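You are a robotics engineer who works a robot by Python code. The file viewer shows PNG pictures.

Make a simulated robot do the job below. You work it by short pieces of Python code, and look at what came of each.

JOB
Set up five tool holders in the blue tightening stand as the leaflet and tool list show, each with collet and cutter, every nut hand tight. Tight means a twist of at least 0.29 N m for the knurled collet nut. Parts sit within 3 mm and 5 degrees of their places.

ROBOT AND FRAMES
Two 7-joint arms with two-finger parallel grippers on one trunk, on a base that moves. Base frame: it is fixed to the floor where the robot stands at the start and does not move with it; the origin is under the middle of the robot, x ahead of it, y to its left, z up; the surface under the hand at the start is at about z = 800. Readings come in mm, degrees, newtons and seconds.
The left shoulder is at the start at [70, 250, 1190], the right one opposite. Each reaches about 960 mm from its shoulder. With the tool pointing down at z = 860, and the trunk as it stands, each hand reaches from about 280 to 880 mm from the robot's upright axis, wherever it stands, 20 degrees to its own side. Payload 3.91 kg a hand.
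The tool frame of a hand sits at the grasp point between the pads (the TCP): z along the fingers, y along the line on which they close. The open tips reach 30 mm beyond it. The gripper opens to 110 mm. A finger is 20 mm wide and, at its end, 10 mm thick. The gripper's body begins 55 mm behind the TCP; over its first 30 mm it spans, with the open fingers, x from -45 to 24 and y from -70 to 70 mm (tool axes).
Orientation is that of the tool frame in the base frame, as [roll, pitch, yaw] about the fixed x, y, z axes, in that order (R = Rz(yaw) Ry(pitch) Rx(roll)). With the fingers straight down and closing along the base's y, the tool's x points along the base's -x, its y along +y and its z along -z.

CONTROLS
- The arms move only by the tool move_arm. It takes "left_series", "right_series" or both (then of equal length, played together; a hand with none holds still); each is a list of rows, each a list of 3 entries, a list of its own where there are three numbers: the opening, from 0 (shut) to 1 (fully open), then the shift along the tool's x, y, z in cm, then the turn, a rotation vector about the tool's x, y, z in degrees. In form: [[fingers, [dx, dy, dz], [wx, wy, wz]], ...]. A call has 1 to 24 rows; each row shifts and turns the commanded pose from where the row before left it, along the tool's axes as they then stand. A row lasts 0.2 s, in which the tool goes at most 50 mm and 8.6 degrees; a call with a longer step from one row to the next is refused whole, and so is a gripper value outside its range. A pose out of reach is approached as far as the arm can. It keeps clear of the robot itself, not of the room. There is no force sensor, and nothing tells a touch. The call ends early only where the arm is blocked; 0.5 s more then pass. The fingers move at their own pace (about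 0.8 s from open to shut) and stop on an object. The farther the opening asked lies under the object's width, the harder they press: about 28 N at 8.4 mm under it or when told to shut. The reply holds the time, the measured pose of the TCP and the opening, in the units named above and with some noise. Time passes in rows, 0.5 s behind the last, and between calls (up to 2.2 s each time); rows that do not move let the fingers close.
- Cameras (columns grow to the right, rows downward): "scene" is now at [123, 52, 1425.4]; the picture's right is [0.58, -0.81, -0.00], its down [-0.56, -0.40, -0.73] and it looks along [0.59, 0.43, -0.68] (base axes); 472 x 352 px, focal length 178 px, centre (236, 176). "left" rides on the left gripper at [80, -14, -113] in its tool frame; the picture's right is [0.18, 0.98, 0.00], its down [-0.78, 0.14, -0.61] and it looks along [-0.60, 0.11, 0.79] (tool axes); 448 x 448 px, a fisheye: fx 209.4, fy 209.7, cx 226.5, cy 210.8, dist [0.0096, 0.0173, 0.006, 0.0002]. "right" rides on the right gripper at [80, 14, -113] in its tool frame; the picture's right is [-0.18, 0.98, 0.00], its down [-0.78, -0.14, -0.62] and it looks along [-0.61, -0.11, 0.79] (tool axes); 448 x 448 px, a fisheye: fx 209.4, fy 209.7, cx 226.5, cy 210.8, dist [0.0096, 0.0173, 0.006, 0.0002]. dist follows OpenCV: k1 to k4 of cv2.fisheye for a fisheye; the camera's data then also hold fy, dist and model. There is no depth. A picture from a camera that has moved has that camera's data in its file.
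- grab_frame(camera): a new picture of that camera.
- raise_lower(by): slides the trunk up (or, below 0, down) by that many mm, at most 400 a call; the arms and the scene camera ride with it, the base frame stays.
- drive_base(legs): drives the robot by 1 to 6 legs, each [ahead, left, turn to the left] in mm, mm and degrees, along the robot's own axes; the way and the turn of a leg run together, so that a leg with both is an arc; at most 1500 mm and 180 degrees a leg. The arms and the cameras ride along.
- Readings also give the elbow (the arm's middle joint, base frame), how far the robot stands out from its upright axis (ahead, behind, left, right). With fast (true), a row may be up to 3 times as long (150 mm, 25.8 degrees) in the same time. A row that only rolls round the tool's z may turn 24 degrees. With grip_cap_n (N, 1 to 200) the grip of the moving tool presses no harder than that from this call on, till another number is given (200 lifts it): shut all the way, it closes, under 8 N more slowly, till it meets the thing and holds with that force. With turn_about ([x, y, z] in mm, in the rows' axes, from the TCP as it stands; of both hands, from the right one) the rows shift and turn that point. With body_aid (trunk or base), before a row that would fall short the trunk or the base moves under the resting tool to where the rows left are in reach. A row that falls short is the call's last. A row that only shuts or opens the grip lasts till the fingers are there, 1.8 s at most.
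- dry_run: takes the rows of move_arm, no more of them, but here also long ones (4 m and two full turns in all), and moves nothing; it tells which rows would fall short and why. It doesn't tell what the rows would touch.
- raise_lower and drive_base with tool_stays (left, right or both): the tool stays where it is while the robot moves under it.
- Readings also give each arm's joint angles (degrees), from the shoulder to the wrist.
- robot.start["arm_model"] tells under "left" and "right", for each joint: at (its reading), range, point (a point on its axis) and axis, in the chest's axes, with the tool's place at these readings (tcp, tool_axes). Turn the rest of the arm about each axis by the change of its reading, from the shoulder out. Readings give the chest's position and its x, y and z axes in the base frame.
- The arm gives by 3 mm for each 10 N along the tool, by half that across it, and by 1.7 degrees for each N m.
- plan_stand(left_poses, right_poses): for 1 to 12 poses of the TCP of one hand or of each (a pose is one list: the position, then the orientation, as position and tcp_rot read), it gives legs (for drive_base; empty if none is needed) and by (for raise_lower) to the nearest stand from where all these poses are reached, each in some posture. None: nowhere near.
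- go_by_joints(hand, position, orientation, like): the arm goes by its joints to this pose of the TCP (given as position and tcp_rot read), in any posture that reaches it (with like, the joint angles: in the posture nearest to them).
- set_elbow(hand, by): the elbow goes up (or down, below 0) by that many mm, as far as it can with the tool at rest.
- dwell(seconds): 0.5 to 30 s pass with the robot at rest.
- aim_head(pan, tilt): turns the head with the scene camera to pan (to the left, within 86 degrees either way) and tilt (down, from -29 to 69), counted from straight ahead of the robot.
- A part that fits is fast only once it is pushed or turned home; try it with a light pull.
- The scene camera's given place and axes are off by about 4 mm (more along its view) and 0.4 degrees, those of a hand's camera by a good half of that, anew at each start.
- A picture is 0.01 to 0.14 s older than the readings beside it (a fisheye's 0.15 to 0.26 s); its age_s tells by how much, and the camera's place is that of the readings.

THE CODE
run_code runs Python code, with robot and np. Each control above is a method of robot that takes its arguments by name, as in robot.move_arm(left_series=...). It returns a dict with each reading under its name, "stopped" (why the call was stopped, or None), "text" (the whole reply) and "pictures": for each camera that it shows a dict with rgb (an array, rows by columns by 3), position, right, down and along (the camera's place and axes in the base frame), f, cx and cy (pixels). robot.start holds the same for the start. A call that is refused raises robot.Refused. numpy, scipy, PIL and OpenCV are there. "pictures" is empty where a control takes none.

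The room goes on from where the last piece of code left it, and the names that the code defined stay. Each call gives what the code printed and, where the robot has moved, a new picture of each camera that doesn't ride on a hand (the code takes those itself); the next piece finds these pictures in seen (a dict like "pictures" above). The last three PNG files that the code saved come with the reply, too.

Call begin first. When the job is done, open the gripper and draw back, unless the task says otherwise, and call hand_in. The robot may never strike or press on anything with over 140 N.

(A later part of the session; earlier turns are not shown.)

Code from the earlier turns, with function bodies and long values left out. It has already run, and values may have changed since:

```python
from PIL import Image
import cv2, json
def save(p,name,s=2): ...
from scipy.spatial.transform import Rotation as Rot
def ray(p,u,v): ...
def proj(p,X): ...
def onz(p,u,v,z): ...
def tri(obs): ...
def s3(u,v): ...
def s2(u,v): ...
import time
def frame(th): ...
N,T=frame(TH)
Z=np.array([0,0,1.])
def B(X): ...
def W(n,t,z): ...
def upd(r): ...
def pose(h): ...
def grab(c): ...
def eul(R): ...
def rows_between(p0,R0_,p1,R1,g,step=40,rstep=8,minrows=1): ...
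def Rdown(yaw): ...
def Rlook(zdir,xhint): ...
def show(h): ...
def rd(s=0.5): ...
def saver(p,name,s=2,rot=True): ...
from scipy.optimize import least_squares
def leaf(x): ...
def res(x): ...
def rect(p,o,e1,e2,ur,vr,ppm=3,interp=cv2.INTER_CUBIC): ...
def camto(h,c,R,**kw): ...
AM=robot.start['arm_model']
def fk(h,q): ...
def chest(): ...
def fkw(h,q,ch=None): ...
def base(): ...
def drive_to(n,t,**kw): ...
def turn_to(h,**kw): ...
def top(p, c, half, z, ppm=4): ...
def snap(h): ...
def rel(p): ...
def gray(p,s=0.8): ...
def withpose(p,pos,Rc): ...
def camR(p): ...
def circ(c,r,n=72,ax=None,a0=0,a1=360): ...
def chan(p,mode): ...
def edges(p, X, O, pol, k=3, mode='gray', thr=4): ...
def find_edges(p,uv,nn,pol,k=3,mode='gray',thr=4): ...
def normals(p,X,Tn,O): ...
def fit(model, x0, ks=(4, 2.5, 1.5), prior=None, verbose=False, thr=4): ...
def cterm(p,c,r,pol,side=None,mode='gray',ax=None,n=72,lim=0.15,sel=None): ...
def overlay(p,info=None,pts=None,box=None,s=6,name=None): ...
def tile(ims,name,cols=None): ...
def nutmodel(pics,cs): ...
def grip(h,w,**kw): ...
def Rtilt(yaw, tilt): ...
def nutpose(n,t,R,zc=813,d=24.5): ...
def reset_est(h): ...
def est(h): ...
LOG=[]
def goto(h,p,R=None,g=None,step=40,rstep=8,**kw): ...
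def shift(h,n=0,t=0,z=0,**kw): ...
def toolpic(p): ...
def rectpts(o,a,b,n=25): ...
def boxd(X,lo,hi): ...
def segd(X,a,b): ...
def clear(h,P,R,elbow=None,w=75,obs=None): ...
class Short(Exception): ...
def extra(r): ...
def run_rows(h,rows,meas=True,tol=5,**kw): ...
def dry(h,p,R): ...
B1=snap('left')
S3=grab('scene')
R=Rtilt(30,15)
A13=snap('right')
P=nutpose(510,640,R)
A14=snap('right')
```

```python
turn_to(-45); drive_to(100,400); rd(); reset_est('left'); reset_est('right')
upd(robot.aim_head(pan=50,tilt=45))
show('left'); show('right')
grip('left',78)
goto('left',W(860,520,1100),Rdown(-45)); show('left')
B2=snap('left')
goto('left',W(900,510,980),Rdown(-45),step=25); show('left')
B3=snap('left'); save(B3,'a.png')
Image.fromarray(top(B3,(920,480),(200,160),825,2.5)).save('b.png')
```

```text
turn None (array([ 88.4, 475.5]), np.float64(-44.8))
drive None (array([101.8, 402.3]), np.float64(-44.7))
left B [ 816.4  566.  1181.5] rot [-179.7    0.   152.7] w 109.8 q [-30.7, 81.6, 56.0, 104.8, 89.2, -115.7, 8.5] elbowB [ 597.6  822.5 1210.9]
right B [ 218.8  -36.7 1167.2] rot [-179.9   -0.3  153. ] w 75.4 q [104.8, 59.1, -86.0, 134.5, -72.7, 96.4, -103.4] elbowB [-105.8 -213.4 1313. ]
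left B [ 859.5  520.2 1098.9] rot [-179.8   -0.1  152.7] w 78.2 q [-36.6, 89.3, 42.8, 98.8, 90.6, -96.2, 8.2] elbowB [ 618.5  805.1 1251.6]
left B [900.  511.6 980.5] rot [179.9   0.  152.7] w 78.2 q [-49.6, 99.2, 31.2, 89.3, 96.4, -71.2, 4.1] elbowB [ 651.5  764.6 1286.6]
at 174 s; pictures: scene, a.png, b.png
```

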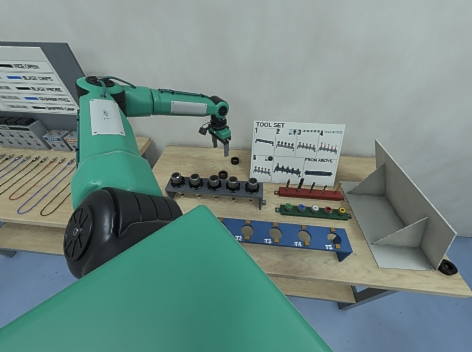

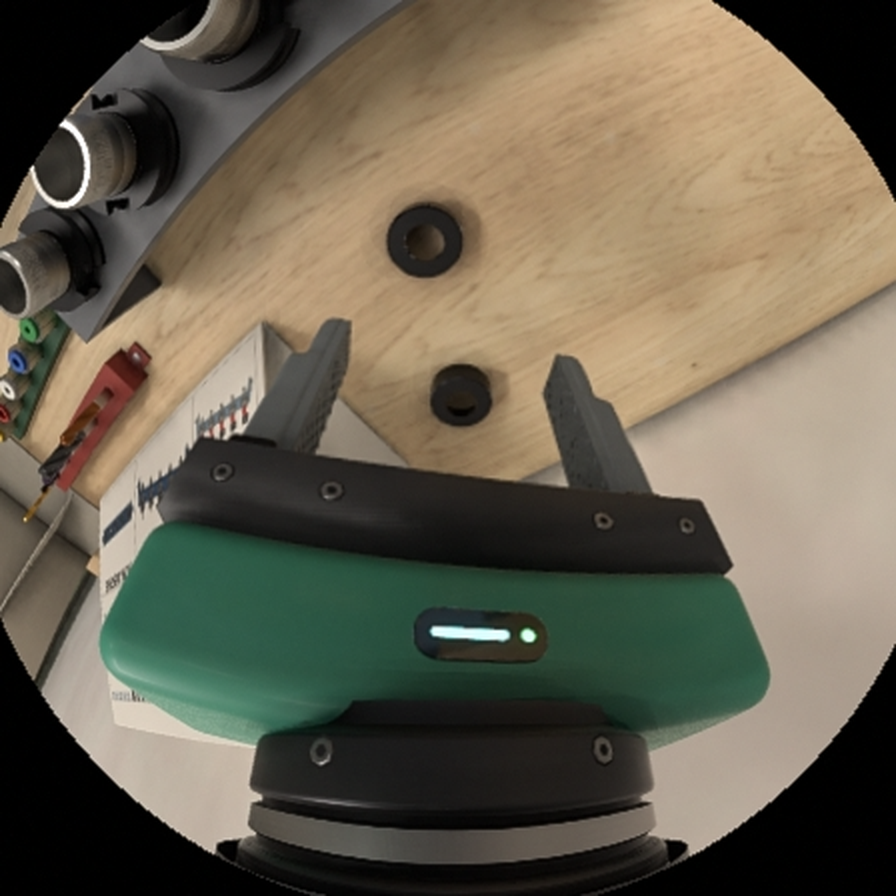

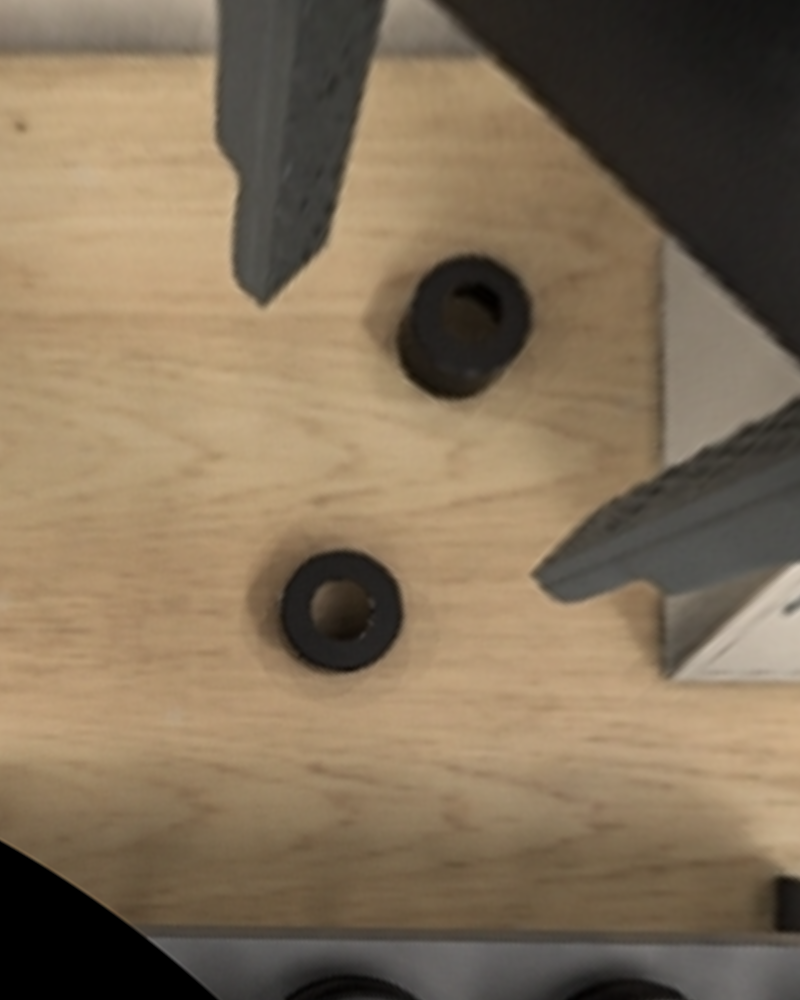

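```python
x,info=fit(nutmodel([B2,B3],2),[25,825,803,876,503.6,994,451.6]); print(x,info['rms'],info['n'])
NB,NA=x[3:5].copy(),x[5:7].copy()
R=Rdown(-45)
print(dry('left',W(*NA,837),R))
goto('left',W(NA[0]-3,NA[1]+3,900),R,step=25); show('left')
B4=snap('left')
x,info=fit(nutmodel([B3,B4],1),[25,825,803,*NA]); print(x,info['rms'],info['n'])
save(B4,'a.png')
```

```text
[ 24.5 823.7 803.9 876.4 503.  994.9 451.3] 0.27727676316682326 [42, 30, 39, 33, 45, 27, 39, 33]
left hand would fall short: row 1 (row 1: joint 1 at its end (1 is at the shoulder); short by 64.0 mm and 0.0 degrees; another posture of the arm reaches the last pose; with body_aid the robot looks for a place from which the rows are in reach)
['left hand out of reach, approached as far as the arm can: row 6 (row 6: joint 1 at its end (1 is at the shoulder); short by 17.0 mm and 0.0 degrees)']
left B [982.  458.7 910.7] rot [179.6   0.1 152.3] w 78.2 q [-66.1, 132.7, 3.9, 64.9, 149.8, -45.9, -22.3] elbowB [ 715.3  559.3 1347.5]
Traceback (most recent call last):
  File "code35", line 6, in <module>
    goto('left',W(NA[0]-3,NA[1]+3,900),R,step=25); show('left')
    ~~~~^^^^^^^^^^^^^^^^^^^^^^^^^^^^^^^^^^^^^^^^^
  File "code24", line 32, in goto
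    return run_rows(h,rows,**kw)
  File "code27", line 17, in run_rows
    reset_est(h); show(h); raise Short(f"{r['stopped']} off by {B(dp)} {np.degrees(dr)}")
                           ^^^^^^^^^^^^^^^^^^^^^^^^^^^^^^^^^^^^^^^^^^^^^^^^^^^^^^^^^^^^^^
Short: None off by [-9.9  4.4 10.7] [-0.4 -0.1  0.2]
at 177 s; pictures: scene
```

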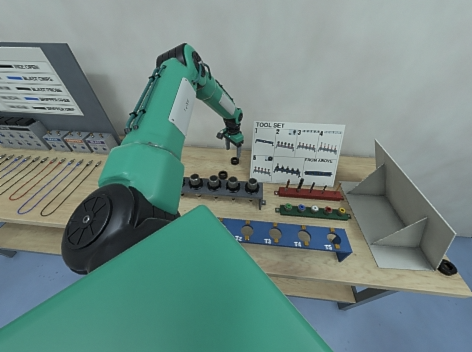

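```python
goto('left',W(900,520,1020),Rdown(-45),step=25)
goto('left',W(760,560,1180),Rdown(-45)); show('left')
def ik(h,P,R,q0,ch=None,wq=1e-3,elbow=None):
    lo,hi=np.array(AM[h]['range']).T
    def r(q):
        p,Rr,pts=fkw(h,q,ch)
        o=[p+np.array([4,2.4,-3])-P,np.degrees(Rot.from_matrix(R.T@Rr).as_rotvec())*3,wq*(q-q0)]
        if elbow is not None: o.append([0.02*(pts[3][2]-elbow)])
        return np.concatenate(o)
    s=least_squares(r,np.clip(q0,lo+1,hi-1),bounds=(lo,hi))
    return s.x,np.abs(s.fun[:6]).max(),B(fkw(h,s.x,ch)[2][3])
rng=np.random.default_rng(0)
lo,hi=np.array(AM['left']['range']).T
for i in range(14):
    q,e,el=ik('left',W(760,560,1180),Rdown(-45),rng.uniform(lo,hi),elbow=1330)
    if e<1: print(q,el)
```

```text
left B [ 759.8  559.6 1180.1] rot [-179.8    0.   152.8] w 78.2 q [15.1, 133.8, -32.5, 114.9, 126.8, -64.9, -2.3] elbowB [ 497.   780.4 1515.5]
[  9.3 139.8 -33.6 114.9 -46.2  59.1 172. ] [ 488.1  743.2 1551.2]
[ 100.4   -7.1   79.8  115.  -104.4  -95.9 -110. ] [ 582.3  234.1 1330.1]
[ 100.4   -7.1   79.8  115.  -104.4  -95.9 -110. ] [ 582.3  234.1 1330. ]
[  9.3 139.8 -33.6 114.9 -46.2  59.1 172. ] [ 488.1  743.2 1551.2]
[ -66.    79.7   88.6  115.   -84.1  112.  -164.6] [ 569.3  846.8 1232.8]
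[  52.7  107.2  -42.5  115.   -75.6   95.9 -167.5] [ 541.7  858.4 1330. ]
[ -66.    79.7   88.6  115.    95.9 -112.    15.4] [ 569.2  846.9 1232.7]
[ 52.7 107.2 -42.5 115.  104.4 -95.9  12.5] [ 541.6  858.4 1330. ]
[ -66.    79.7   88.6  115.    95.9 -112.    15.4] [ 569.2  846.9 1232.7]
at 180 s; pictures: scene
```

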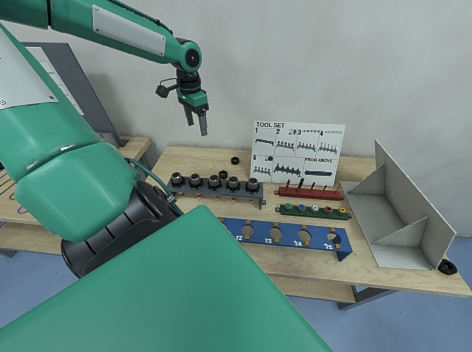

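```python
r=upd(robot.set_elbow(hand='left',by=-170)); print(r['stopped'],extra(r)); show('left'); reset_est('left')
goto('left',W(880,520,1120),Rdown(-45)); show('left')
print(dry('left',W(*NA,837),Rdown(-45)))
```

```text
None []
left B [ 760.8  559.3 1181.8] rot [-179.7   -0.1  152.9] w 78.2 q [47.1, 109.7, -39.4, 114.8, 106.2, -92.6, 11.5] elbowB [ 535.9  855.7 1347.2]
left B [ 880.3  521.  1117.9] rot [-179.9    0.2  152.3] w 78.2 q [42.0, 86.9, -31.4, 94.3, 88.5, -100.4, 5.5] elbowB [ 635.4  792.8 1242.1]
every row is in reach
at 184 s; pictures: scene
```

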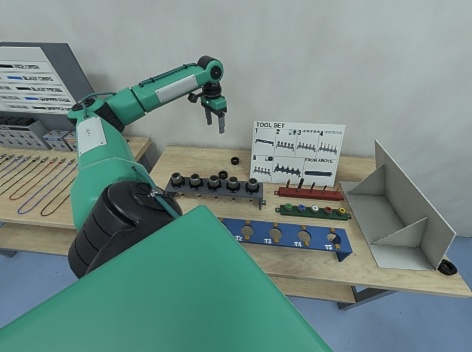

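```python
R=Rdown(-45)
goto('left',W(975,470,1000),R,step=25); show('left')
goto('left',W(NA[0]-3,NA[1]+3,900),R,step=20); show('left')
B4=snap('left')
x,info=fit(nutmodel([B3,B4],1),[25,825,803,*NA]); print(x,info['rms'],info['n'])
save(B4,'a.png')
```

```text
left B [ 973.9  469.8 1002.4] rot [-179.9    0.2  152.3] w 78.2 q [47.3, 66.7, -35.9, 71.2, 70.7, -97.3, -5.0] elbowB [ 676.6  692.5 1152.1]
left B [994.8 453.4 899.5] rot [179.9  -0.3 152.4] w 78.2 q [45.3, 59.3, -39.5, 59.8, 66.6, -87.8, -9.2] elbowB [ 679.8  657.1 1114. ]
[ 24.7 824.2 805.5 994.6 452.6] 0.44119389086930555 [38, 34, 43, 29]
at 189 s; pictures: scene, a.png
```

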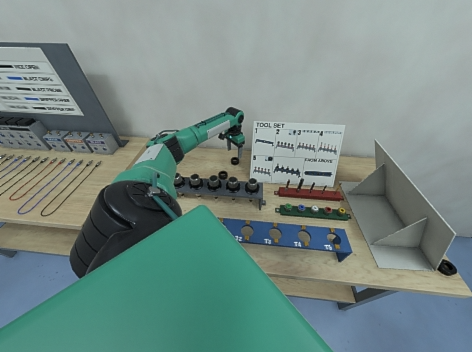

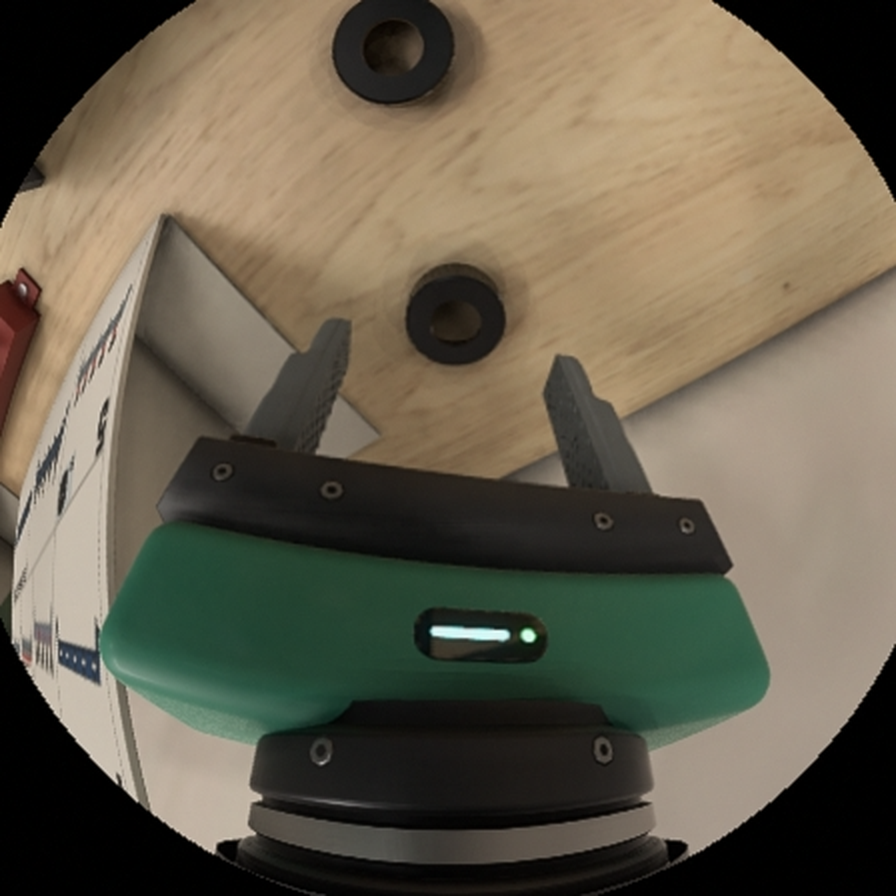

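```python
r=upd(robot.set_elbow(hand='left',by=80)); print(r['stopped'],extra(r)); show('left'); reset_est('left')
goto('left',W(994.6,452.4,860),R,step=15); goto('left',W(994.6,452.4,836),R,step=10); show('left')
print(grip('left',0)); B5=snap('left')
goto('left',W(985,460,900),R,step=20)
goto('left',W(900,540,1060),R,step=35); show('left')
goto('left',W(700,740,1060),R); show('left')
goto('left',W(560,780,960),R); show('left')
B6=snap('left')
tile([overlay(p,box=[0,0,448,300],s=2) for p in [B5,B6]],'a.png')
```

```text
None []
left B [993.1 453.1 899.6] rot [179.9  -0.2 152.4] w 78.2 q [69.7, 65.6, -84.0, 60.3, 88.8, -75.0, -6.1] elbowB [ 699.1  661.3 1188.7]
left B [992.  450.9 836. ] rot [-180.     0.2  152.6] w 78.2 q [64.4, 61.6, -85.8, 54.3, 91.0, -67.6, -8.5] elbowB [ 703.6  644.3 1167.8]
49.4
left B [ 900.2  539.5 1060.2] rot [-179.9    0.1  152.4] w 49.4 q [75.2, 88.9, -75.4, 90.9, 89.8, -89.6, 1.4] elbowB [ 624.1  797.9 1254.4]
left B [ 698.5  742.5 1059.6] rot [-179.9    0.2  152.4] w 49.4 q [79.3, 130.6, -87.0, 119.0, 93.7, -81.9, -12.1] elbowB [ 378.   926.4 1302. ]
left B [558.3 782.  959.8] rot [-179.9    0.1  152.4] w 49.4 q [73.3, 146.7, -109.2, 130.9, 82.0, -59.3, -16.6] elbowB [ 272.4  916.4 1343.1]
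at 201 s; pictures: scene, a.png
```

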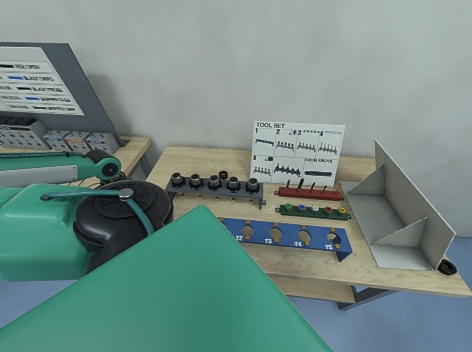

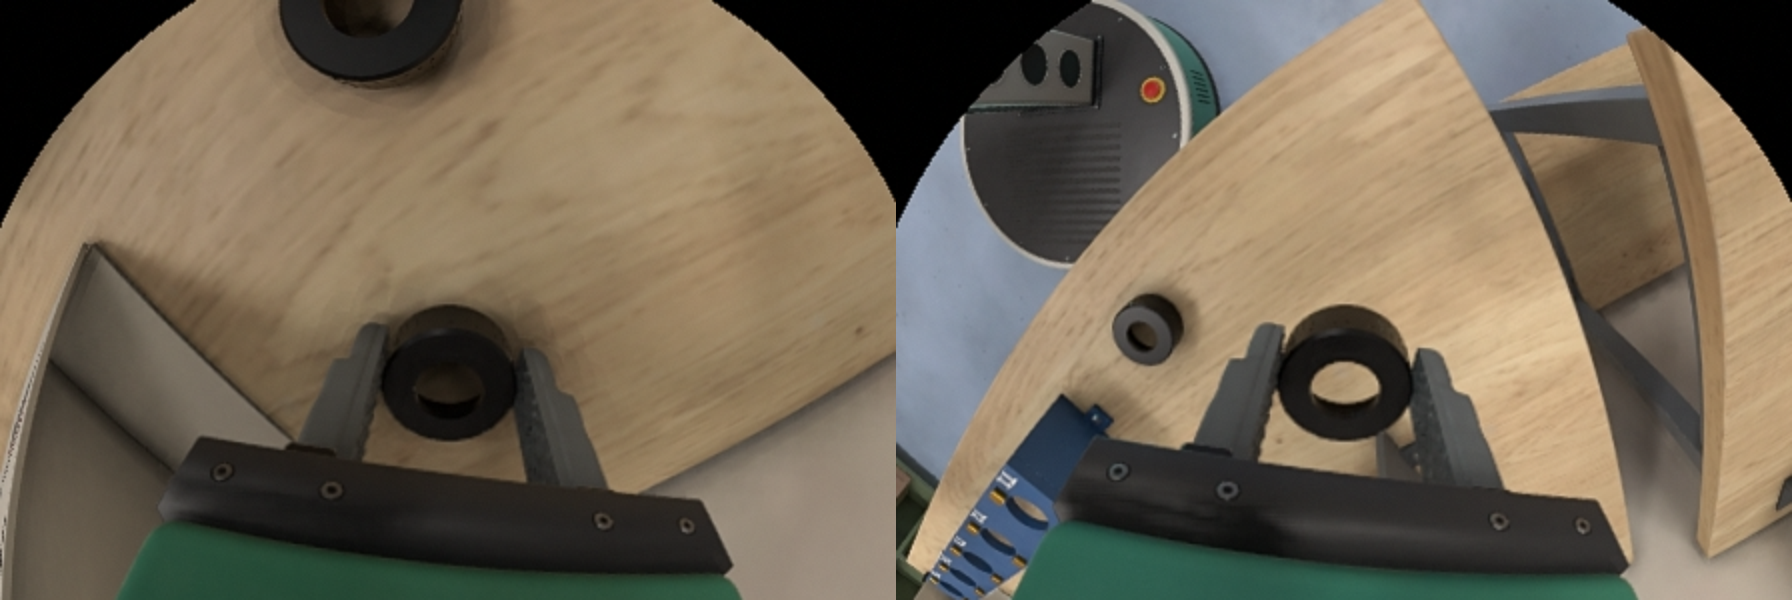

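```python
print(dry('left',W(575,745,836),R))
goto('left',W(575,745,870),R,step=25); show('left')
goto('left',W(575,745,835.5),R,step=8); show('left')
grip('left',78)
goto('left',W(575,745,900),R,step=25); goto('left',W(620,720,1060),R); show('left')
goto('left',W(860,530,1060),R); show('left')
goto('left',W(880,503,920),R,step=25); show('left')
B7=snap('left')
x,info=fit(nutmodel([B3,B7],1),[25,825,803,*NB],prior=lambda x:(x[:3]-[24.6,824,804.5])*1); print(x,info['rms'],info['n'])
save(B7,'a.png')
```

```text
every row is in reach
left B [573.4 746.3 868.7] rot [-179.9    0.1  152.4] w 49.4 q [72.3, 130.7, -123.1, 127.0, 68.2, -46.2, 1.0] elbowB [ 374.9  920.5 1319.9]
left B [575.2 744.8 835.3] rot [179.7  -0.3 152.6] w 49.4 q [76.0, 127.2, -129.3, 123.8, 64.0, -44.5, 4.2] elbowB [ 395.3  923.7 1298.2]
left B [ 619.5  718.  1058.9] rot [179.9  -0.3 152.3] w 78.4 q [65.0, 140.0, -84.2, 132.6, 97.0, -69.7, -8.2] elbowB [ 327.6  912.4 1376.9]
left B [ 862.1  530.1 1059.6] rot [-180.     0.1  152.3] w 78.4 q [60.0, 91.9, -61.2, 98.8, 90.6, -88.4, 6.7] elbowB [ 611.8  808.7 1260.8]
left B [880.7 503.2 921.9] rot [-180.     0.1  152.3] w 78.4 q [50.5, 83.1, -66.9, 90.9, 85.0, -73.7, 7.1] elbowB [ 644.4  773.3 1217.4]
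[ 24.5 823.9 804.1 876.  503.9] 0.683390366351883 [45, 27, 43, 28]
at 213 s; pictures: scene, a.png
```

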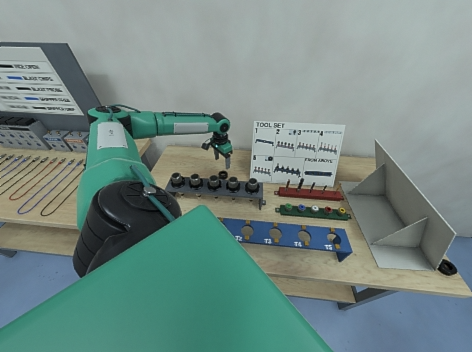

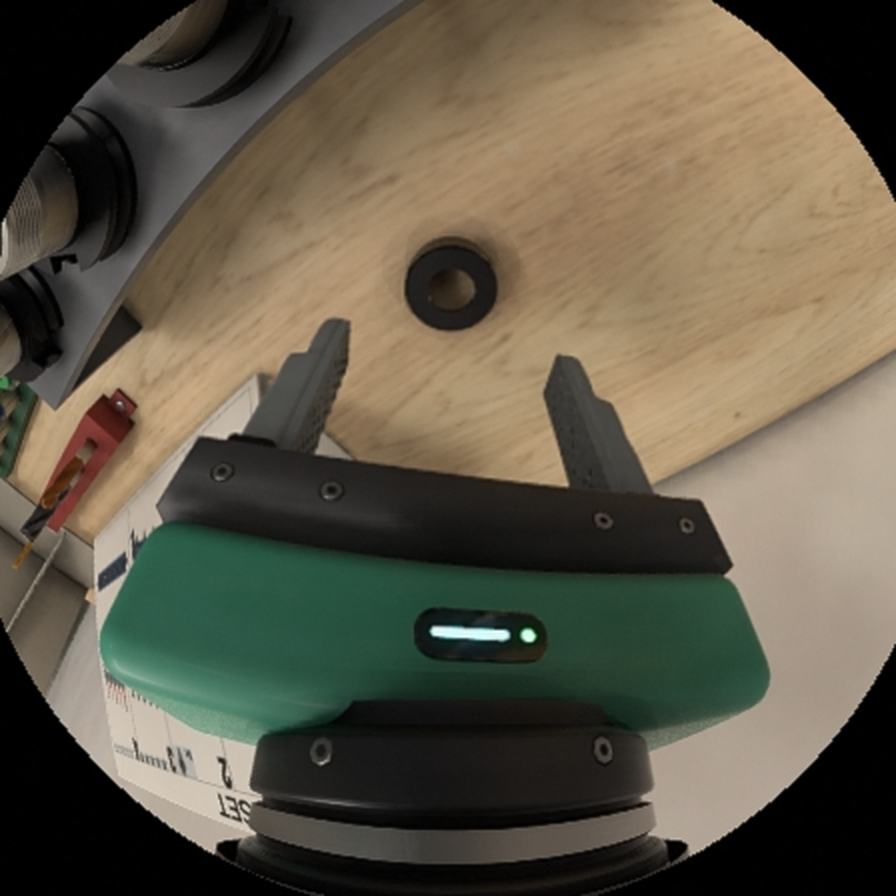

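```python
goto('left',W(876.5,503.5,860),R,step=15); goto('left',W(876.5,503.5,836),R,step=10); show('left')
print(grip('left',0))
goto('left',W(880,503,900),R,step=20); goto('left',W(870,520,1060),R,step=35)
goto('left',W(700,470,1150),R); show('left')
turn_to(0); drive_to(70,200); rd(); reset_est('left'); reset_est('right'); show('left'); show('right')
upd(robot.aim_head(pan=10,tilt=48))
R=Rdown(0)
goto('left',W(480,730,1000),R); show('left')
B8=snap('left'); save(B8,'a.png')
Image.fromarray(top(B8,(540,700),(150,200),825,2)).save('b.png')
```

```text
left B [877.2 504.4 835.7] rot [-179.9    0.1  152.4] w 78.4 q [48.1, 78.6, -74.4, 85.6, 83.6, -63.7, 6.8] elbowB [ 652.7  755.3 1194.8]
49.2
left B [ 700.9  470.1 1151.7] rot [-180.     0.   152.6] w 49.2 q [64.8, 94.7, -50.5, 126.1, 100.2, -100.2, 32.7] elbowB [ 599.4  822.7 1273.5]
turn None (array([102.2, 401.9]), np.float64(0.10000000000000142))
drive None (array([ 71.9, 196.7]), np.float64(0.3999999999999986))
left B [ 446.9  669.1 1151. ] rot [-180.     0.  -162.6] w 49.2 q [64.8, 94.7, -50.5, 126.1, 100.2, -100.2, 32.7] elbowB [ 126.   846.3 1271.8]
right B [ 462.6  -29.3 1167.3] rot [-180.    -0.2 -162.1] w 75.4 q [104.3, 59.1, -85.6, 134.5, -72.9, 96.6, -103.4] elbowB [ 357.  -386.  1309.6]
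left B [ 478.1  730.  1001.4] rot [-180.     0.  -162.6] w 49.2 q [51.5, 94.2, -63.3, 116.0, 87.2, -78.2, 22.5] elbowB [ 133.7  849.3 1267.6]
at 230 s; pictures: scene, a.png, b.png
```

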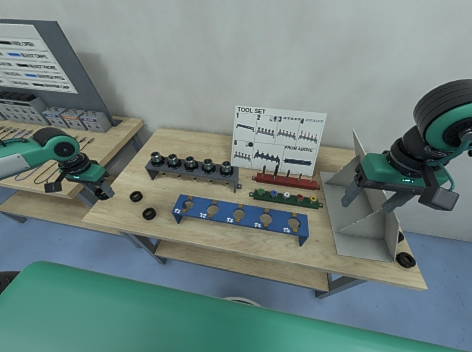

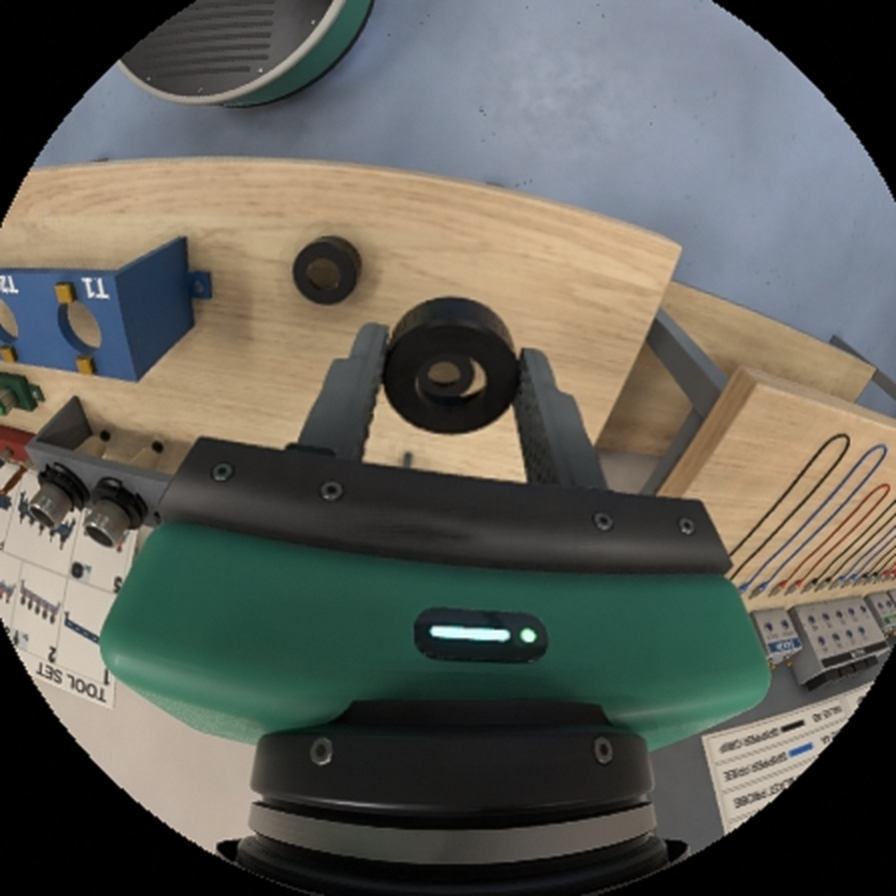

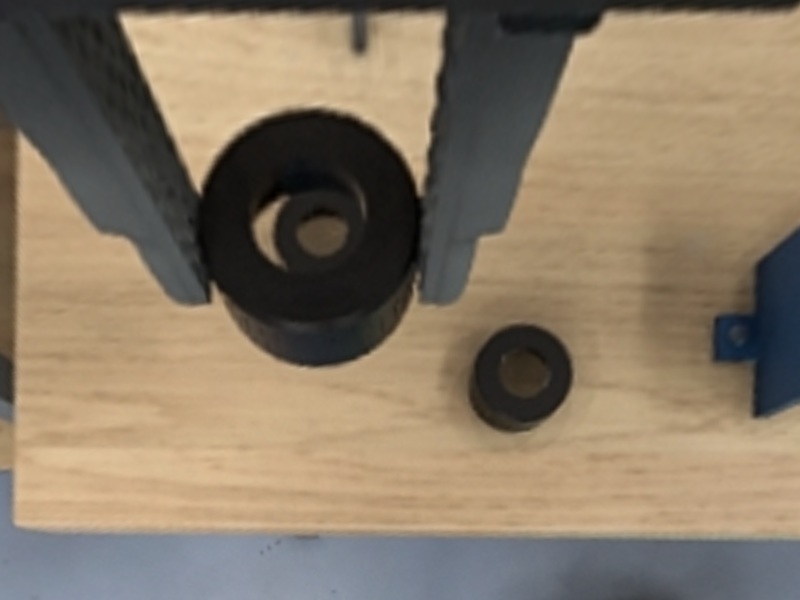

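```python
goto('left',W(482,750,870),R,step=25); goto('left',W(482,750,835.3),R,step=8); show('left')
grip('left',78); goto('left',W(482,750,900),R,step=25); grip('left',110)
goto('left',W(500,600,1030),R)
CL=[]
for (n,t,z,yaw,tl) in [(560,470,990,0,0),(540,470,960,0,0),(560,430,980,50,0),(530,430,980,100,0),(560,450,980,0,0),(550,430,980,-50,0),(530,430,980,-100,0),(560,400,1000,0,15),(560,400,1000,0,-15),(580,300,1060,0,0)]:
    goto('left',W(n,t,z),Rtilt(yaw,tl)); CL.append(snap('left')); show('left')
tile([overlay(p,box=[0,0,448,280],s=1) for p in CL],'a.png',4)
save(CL[1],'b.png')
```

```text
left B [483.2 749.3 836.3] rot [-180.     0.  -162.6] w 49.5 q [39.5, 85.0, -71.8, 103.5, 77.3, -59.8, 21.0] elbowB [ 177.4  843.7 1218.6]
left B [560.3 469.5 989.7] rot [-179.9    0.  -162.5] w 109.9 q [55.4, 55.4, -60.8, 119.3, 73.2, -98.7, 57.5] elbowB [ 344.1  769.8 1128.9]
left B [539.7 468.8 960.7] rot [-179.9    0.  -162.5] w 109.9 q [51.8, 56.6, -62.2, 121.5, 70.1, -95.7, 58.6] elbowB [ 329.   774.3 1122.9]
left B [561.8 429.4 977.8] rot [ 179.7    0.  -112.1] w 109.9 q [52.0, 48.3, -58.2, 118.5, 69.0, -102.6, 110.9] elbowB [ 363.6  735.9 1095.6]
left B [531.8 429.5 978.7] rot [-179.6    0.2  -62.3] w 109.9 q [46.0, 48.4, -52.7, 124.0, 66.8, -106.1, 162.7] elbowB [ 347.3  738.  1075.3]
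left B [561.3 449.1 979.3] rot [ 179.9   -0.2 -162.3] w 109.9 q [55.5, 52.5, -62.6, 118.6, 71.6, -98.6, 59.6] elbowB [ 357.8  751.3 1120.8]
left B [551.8 429.9 979.3] rot [-179.9   -0.2  147.6] w 109.9 q [58.4, 51.4, -66.8, 120.4, 72.1, -97.7, 13.6] elbowB [ 369.4  750.7 1129.8]
left B [530.8 429.1 981.3] rot [-179.9    0.    97.5] w 109.9 q [61.0, 53.7, -71.0, 123.9, 73.3, -95.0, -33.8] elbowB [ 364.9  760.3 1146.4]
left B [561.  399.7 999.1] rot [ 179.8   15.1 -162.6] w 109.9 q [53.3, 47.7, -61.0, 127.2, 56.2, -99.0, 67.7] elbowB [ 373.4  732.5 1097.9]
left B [561.1 399.9 999.4] rot [-180.   -14.9 -162.5] w 109.9 q [64.7, 43.9, -69.3, 110.1, 87.3, -105.2, 64.2] elbowB [ 414.6  712.  1135.5]
left B [ 580.2  300.8 1059.5] rot [-180.    -0.1 -162.4] w 109.9 q [76.8, 33.3, -76.0, 112.8, 82.2, -100.2, 77.2] elbowB [ 474.3  652.  1188.4]
at 260 s; pictures: scene, a.png, b.png
```

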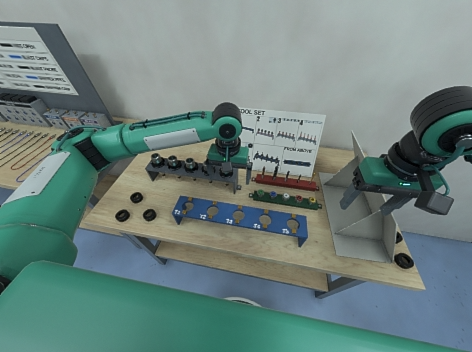

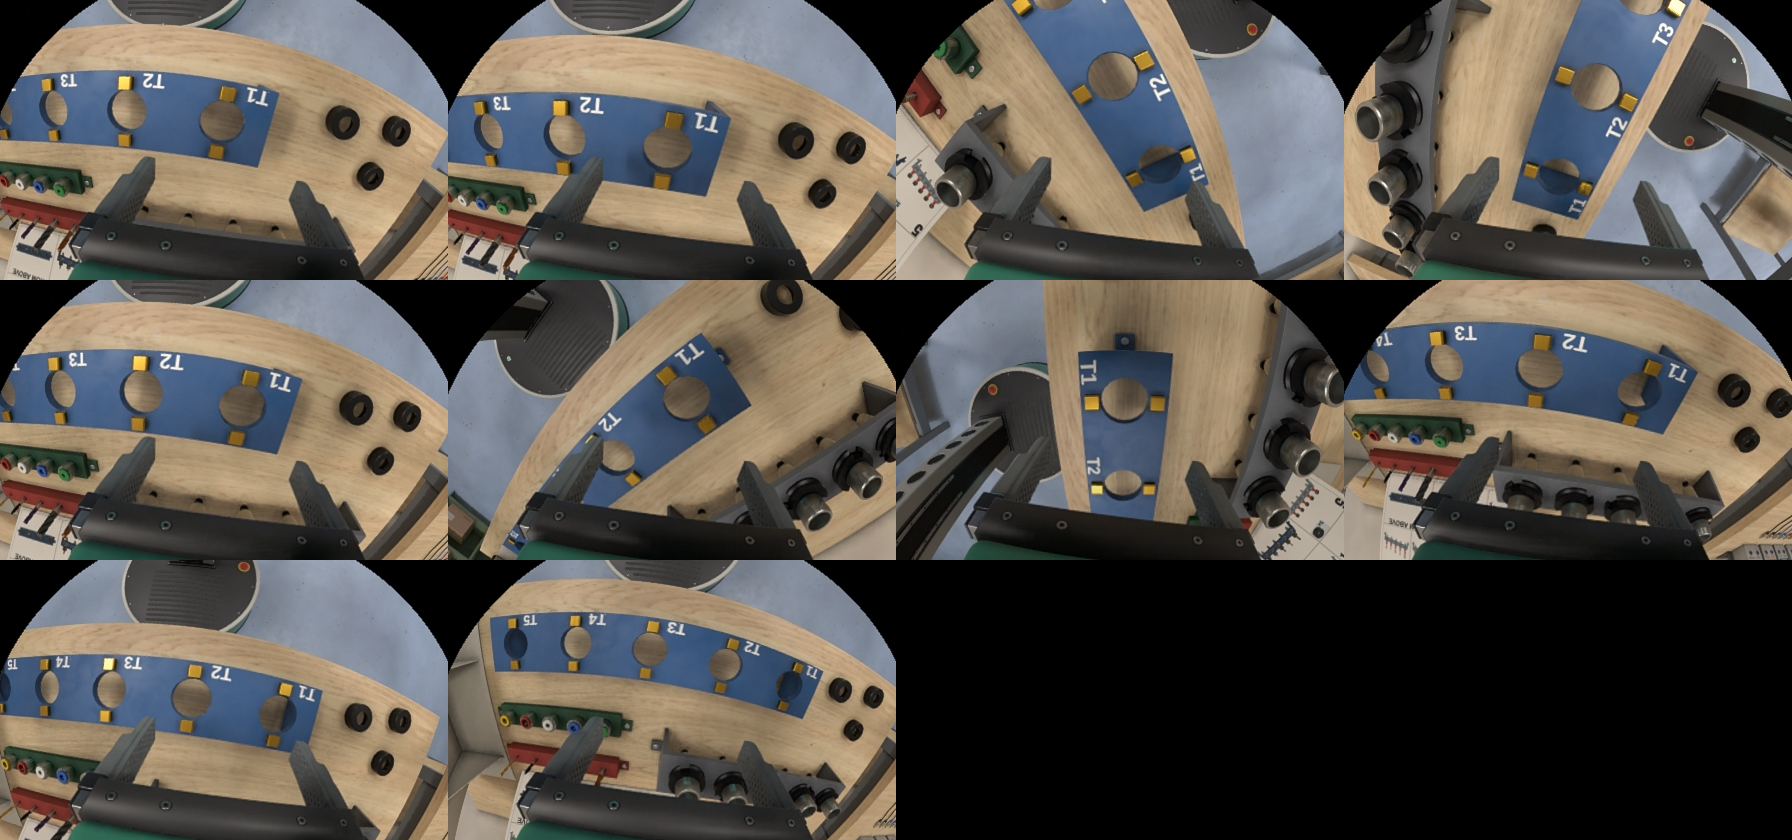

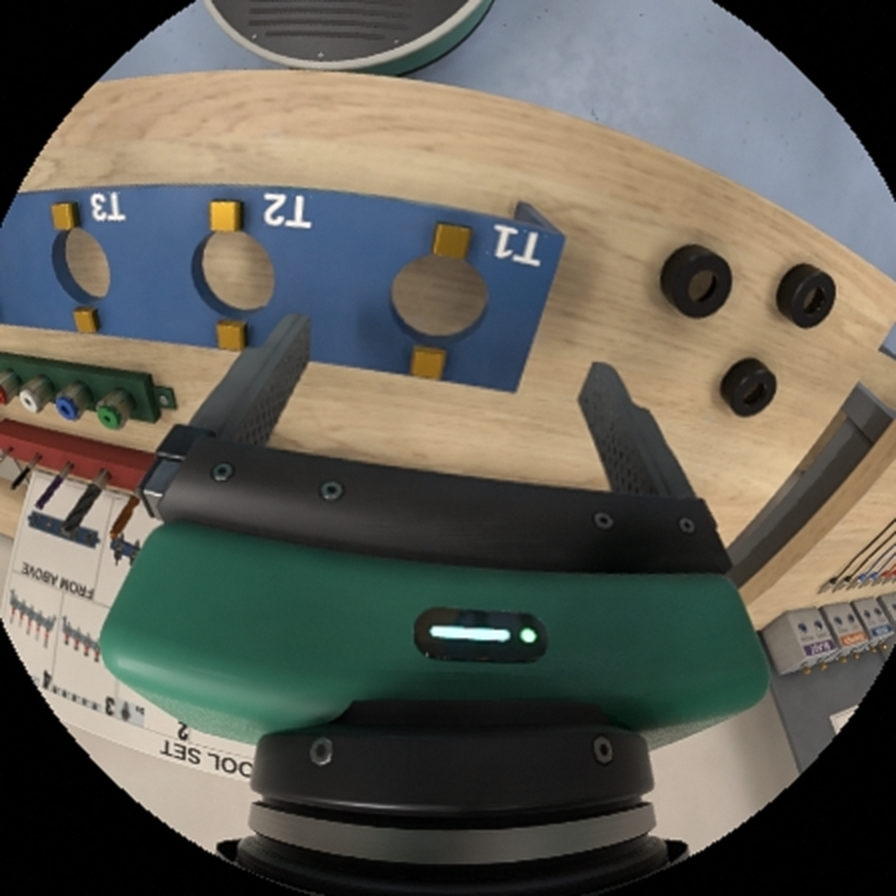

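```python
np.set_printoptions(precision=2)
REFL=rel(CL[0])[1]
for p in CL+[B2,B3,B4,B5,B6,B7,B8]:
    a,b=rel(p); print(a,np.degrees(Rot.from_matrix(b@REFL.T).as_rotvec()))
print(np.array([l[1] for l in LOG[-12:]])); print(np.array([l[2] for l in LOG[-12:]]))
np.set_printoptions(precision=1)
X,e=tri([(CL[1],*s2(565,237)),(CL[6],1172-896,353-280),(CL[2],1207-896,182)]);print(B(X),e)
X,e=tri([(CL[1],*s2(517,392)),(CL[6],1172-896,353-280),(CL[2],1144-896,211)]);print(B(X),e)
tile([top(CL[1],(530,420),(60,110),900,4),top(CL[6],(530,420),(60,110),900,4),top(CL[3],(530,420),(60,110),900,4),top(CL[4],(530,420),(60,110),900,4)],'a.png',2)
```

```text
[  81.59  -12.53 -112.38] [ 0.  0. -0.]
[  79.38  -14.18 -113.48] [ 0.01  0.07 -0.04]
[  78.85  -13.07 -113.67] [0.22 0.05 0.22]
[  79.81  -14.59 -112.68] [0.12 0.07 0.01]
[  80.32  -13.76 -112.74] [ 0.12 -0.07  0.04]
[  81.16  -15.33 -113.89] [0.11 0.07 0.04]
[  81.08  -14.64 -112.27] [ 0.17 -0.12  0.15]
[  79.62  -14.94 -114.03] [0.16 0.04 0.01]
[  80.95  -15.48 -112.36] [ 0.08  0.09 -0.1 ]
[  80.46  -13.25 -113.66] [ 0.23 -0.03  0.09]
[  79.72  -14.16 -112.96] [0.06 0.03 0.11]
[  78.31  -15.79 -112.76] [ 0.15 -0.05  0.1 ]
[  82.7   -15.64 -112.9 ] [0.26 0.03 0.08]
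[  81.26  -14.52 -113.04] [ 0.14 -0.02  0.16]
[  81.    -14.32 -113.72] [0.16 0.07 0.03]
[  80.12  -14.64 -113.84] [0.1  0.07 0.07]
[  80.91  -13.73 -113.1 ] [ 0.28 -0.08 -0.1 ]
[[-0.09  1.26  0.1 ]
 [ 0.72 -1.26 -0.9 ]
 [-0.94  1.51 -0.3 ]
 [-0.38 -0.96  0.3 ]
 [ 1.87 -0.48 -2.1 ]
 [ 1.66 -0.49 -1.2 ]
 [ 1.26 -0.78 -0.9 ]
 [ 1.87 -0.26 -0.7 ]
 [ 0.53 -0.77  1.2 ]
 [ 1.21 -0.15 -1.1 ]
 [ 1.34 -0.4  -0.9 ]
 [ 0.22  0.85 -0.4 ]]
[[ 0.2  0.1 -0. ]
 [ 0.1 -0.  -0. ]
 [ 0.1 -0.  -0. ]
 [ 0.1 -0.  -0. ]
 [-0.3  0.  -0.4]
 [ 0.4 -0.2 -0.4]
 [-0.2  0.1  0. ]
 [-0.   0.2  0.1]
 [ 0.1 -0.2  0.1]
 [-0.2 -0.1 -0. ]
 [-0.1  0.1  0. ]
 [ 0.   0.  -0.1]]
[515.8 500.2 924.8] [30.5, 51.7, 23.7]
[575.8 510.8 889.7] [0.3, 0.6, 0.4]
at 260 s; pictures: a.png
```

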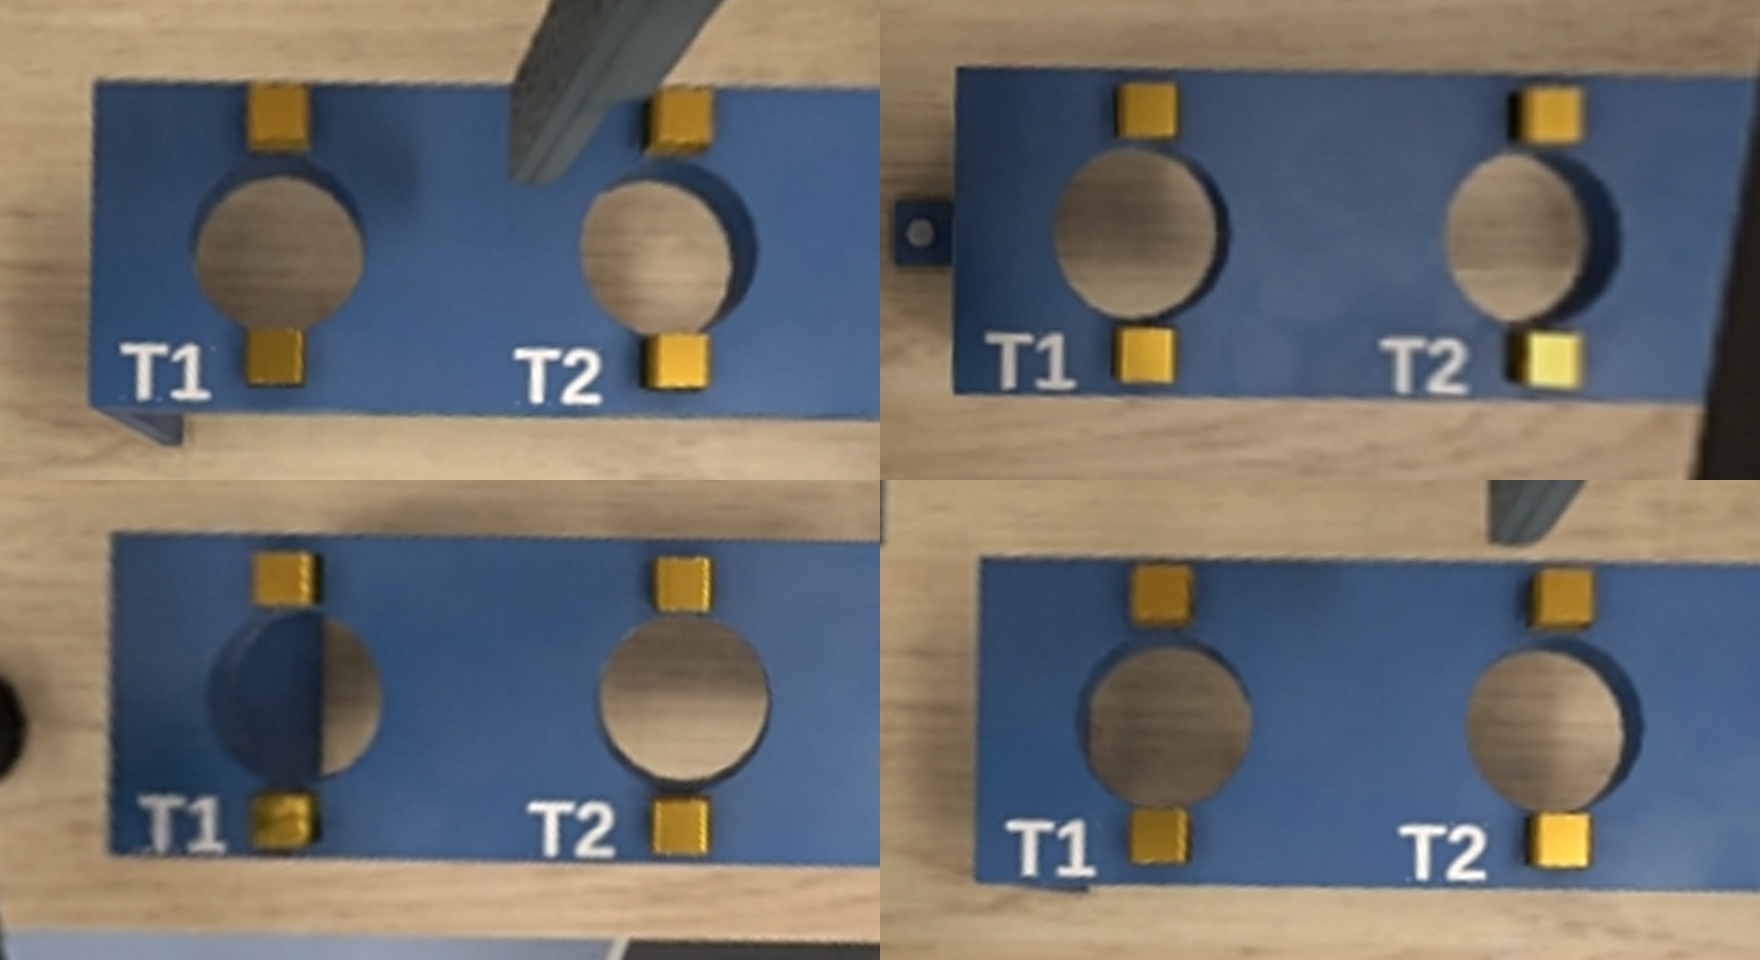

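```python
NOM={'left':(np.array([80.3,-14.3,-113.1]),Rot.from_matrix([rel(p)[1] for p in CL+[B2,B3,B4,B5,B6,B7,B8]]).mean().as_matrix())}
MOUNT={'left':np.zeros(6),'right':np.zeros(6)}
def fused(p,h):
    t,Rt=p['tcp']; c0,R0c=NOM[h]
    R2_=camR(p)@R0c.T; Rm=Rot.from_matrix([Rt,R2_]).mean().as_matrix()
    return (t+p['position']-Rm@c0)/2,Rm
def camfrom(p,h,t,Rt,m=None):
    m=MOUNT[h] if m is None else m; c0,R0c=NOM[h]
    return withpose(p,t+Rt@(c0+m[:3]),Rt@Rot.from_rotvec(np.radians(m[3:6])).as_matrix()@R0c)
def prep(p,h):
    p['h']=h; p['F']=fused(p,h)
    for m in ('gray','rb'): chan(p,m)
    q=camfrom(p,h,np.zeros(3),np.eye(3)); M=np.zeros((448,448),np.uint8); w=p['w']/2
    def hull(lo,hi):
        g=np.array([[a,b,c] for a in np.linspace(lo[0],hi[0],5) for b in np.linspace(lo[1],hi[1],9) for c in np.linspace(lo[2],hi[2],7)])
        cv2.fillConvexPoly(M,cv2.convexHull(np.round(proj(q,g)).astype(np.int32)),1)
    for s in (1,-1):
        hull([-10,s*w,-10],[10,s*(w+12),30]); hull([-10,s*w,-60],[10,s*(w+20),8]); hull([-14,s*(w-2),-85],[14,s*(w+24),-50])
    hull([-45,-60,-130],[18,60,-55]); M[300:]=1
    p['mask']=cv2.dilate(M,np.ones((9,9),np.uint8)).astype(bool)
    return p
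def cam(p,d=None,m=None):
    t,Rt=p['F']
    if d is not None: t=t+d[:3]; Rt=Rot.from_rotvec(np.radians(d[3:6])).as_matrix()@Rt
    return camfrom(p,p['h'],t,Rt,m)
def free(p,X):
    uv=np.clip(np.round(proj(p,X)).astype(int),0,447); return ~p['mask'][uv[:,1],uv[:,0]]
def standframe(s):
    a=np.radians(s[2]); e1=N*np.cos(a)+T*np.sin(a); e2=np.cross(Z,e1); return W(s[0],s[1],s[3]),e1,e2
def standterms(q,s,holes=range(5),maxd=330,edges_=True):
    o,e1,e2=standframe(s); pitch,hw,hl,r,th=s[4:9]; out=[]; c=q['position']-o
    Xs=[];Ts=[];Os=[];Ss=[]
    for sg in (1,-1):
        u=np.linspace(-235,235,80); X=o+sg*hw*e1+u[:,None]*e2-(th*Z if sg*(c@e1)>hw else 0)
        Xs.append(X);Ts.append(np.tile(e2,(80,1)));Os.append(np.tile(sg*e1,(80,1))); Ss.append(np.abs((u+50)%100-50)>(14 if sg*(c@e1)<hw else 0))
        u=np.linspace(-38,38,16); X=o+sg*hl*e2+u[:,None]*e1
        Xs.append(X);Ts.append(np.tile(e1,(16,1)));Os.append(np.tile(sg*e2,(16,1))); Ss.append((np.abs(u)>16)&(sg*(c@e2)<hl-10))
    for k in holes:
        cc=o+(2-k)*pitch*e2; X,O=circ(cc,r,40); v=q['position']-X; far=(v*O).sum(1)<0
        X=X-far[:,None]*th*Z
        vv=v/np.linalg.norm(v,axis=1,keepdims=True)
        # keep points whose sight line passes through the whole hole
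        Y=X+np.where(far,1,-1)[:,None]*th*vv/vv[:,2:3]
        ok=(np.linalg.norm((Y-cc)[:,:2],axis=1)<r+0.3)&(far|(np.abs(O@e1)<0.85))
        Xs.append(X);Ts.append(np.cross(Z,O));Os.append(-O);Ss.append(ok)
    X=np.concatenate(Xs); S=np.concatenate(Ss)&free(q,X)&(np.linalg.norm(X-q['position'],axis=1)<maxd)
    return [(q,X,np.concatenate(Ts),np.concatenate(Os),S,1,'rb')]
for p in CL: prep(p,'left')
S_=np.array([532,263,-0.5,890,100,43,248,23,10.])
def ba(pics,h,S0_,fixS=False,ks=(4,2.5,1.5),m0=None,**kw):
    n=len(pics)
    def model(x): 
        out=[]
        for i,p in enumerate(pics): out+=standterms(cam(p,x[15+6*i:21+6*i],x[9:15]),x[:9],**kw)
        return out
    sig=np.tile([.45,.45,.45,.05,.05,.05],n)
    def prior(x): return np.r_[x[15:]/sig*0.25, x[9:12]/3*.25, x[12:15]/.4*.25, (x[4:9]-S0_[4:9])*(30 if fixS else 0.01)]
    return fit(model,np.r_[S0_,MOUNT[h] if m0 is None else m0,np.zeros(6*n)],ks=ks,prior=prior,thr=8)
t0=time.time(); x,info=ba(CL,'left',S_); print(time.time()-t0)
np.set_printoptions(precision=2); print(x[:9],info['sd'][:9]); print(x[9:15],info['sd'][9:15],info['rms'],info['n']); print(x[15:].reshape(-1,6))
tile([overlay(CL[i],info,box=[0,20,330,240],s=3) for i in (1,3,6,9)],'a.png',2)
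```

```text
26.079102993011475
[530.96 260.75  -0.58 896.12 100.38  41.89 248.68  22.82  11.06] [0.29 0.36 0.09 1.16 0.2  0.08 0.5  0.05 0.06]
[ 0.02  1.27 -0.54 -0.05 -0.51 -0.04] [0.23 0.2  1.15 0.02 0.03 0.09] 0.15478269680073253 [186, 178, 117, 124, 200, 117, 116, 198, 179, 196]
[[ 0.49  0.    0.21 -0.05 -0.02  0.04]
 [ 0.74 -0.12 -0.09  0.04 -0.03  0.02]
 [ 0.25 -0.63  0.35 -0.03 -0.02  0.01]
 [-0.17 -0.03  0.82 -0.01 -0.01  0.08]
 [ 0.09  0.49  0.02 -0.01 -0.01 -0.04]
 [ 0.25 -0.05 -0.93  0.05 -0.   -0.05]
 [-0.32  0.06 -1.05  0.01 -0.01 -0.01]
 [-0.7   0.15  0.1   0.04 -0.02  0.05]
 [-0.65  0.45  0.17 -0.06  0.   -0.11]
 [-0.07 -0.36 -0.19  0.01 -0.   -0.  ]]
at 260 s; pictures: a.png
```

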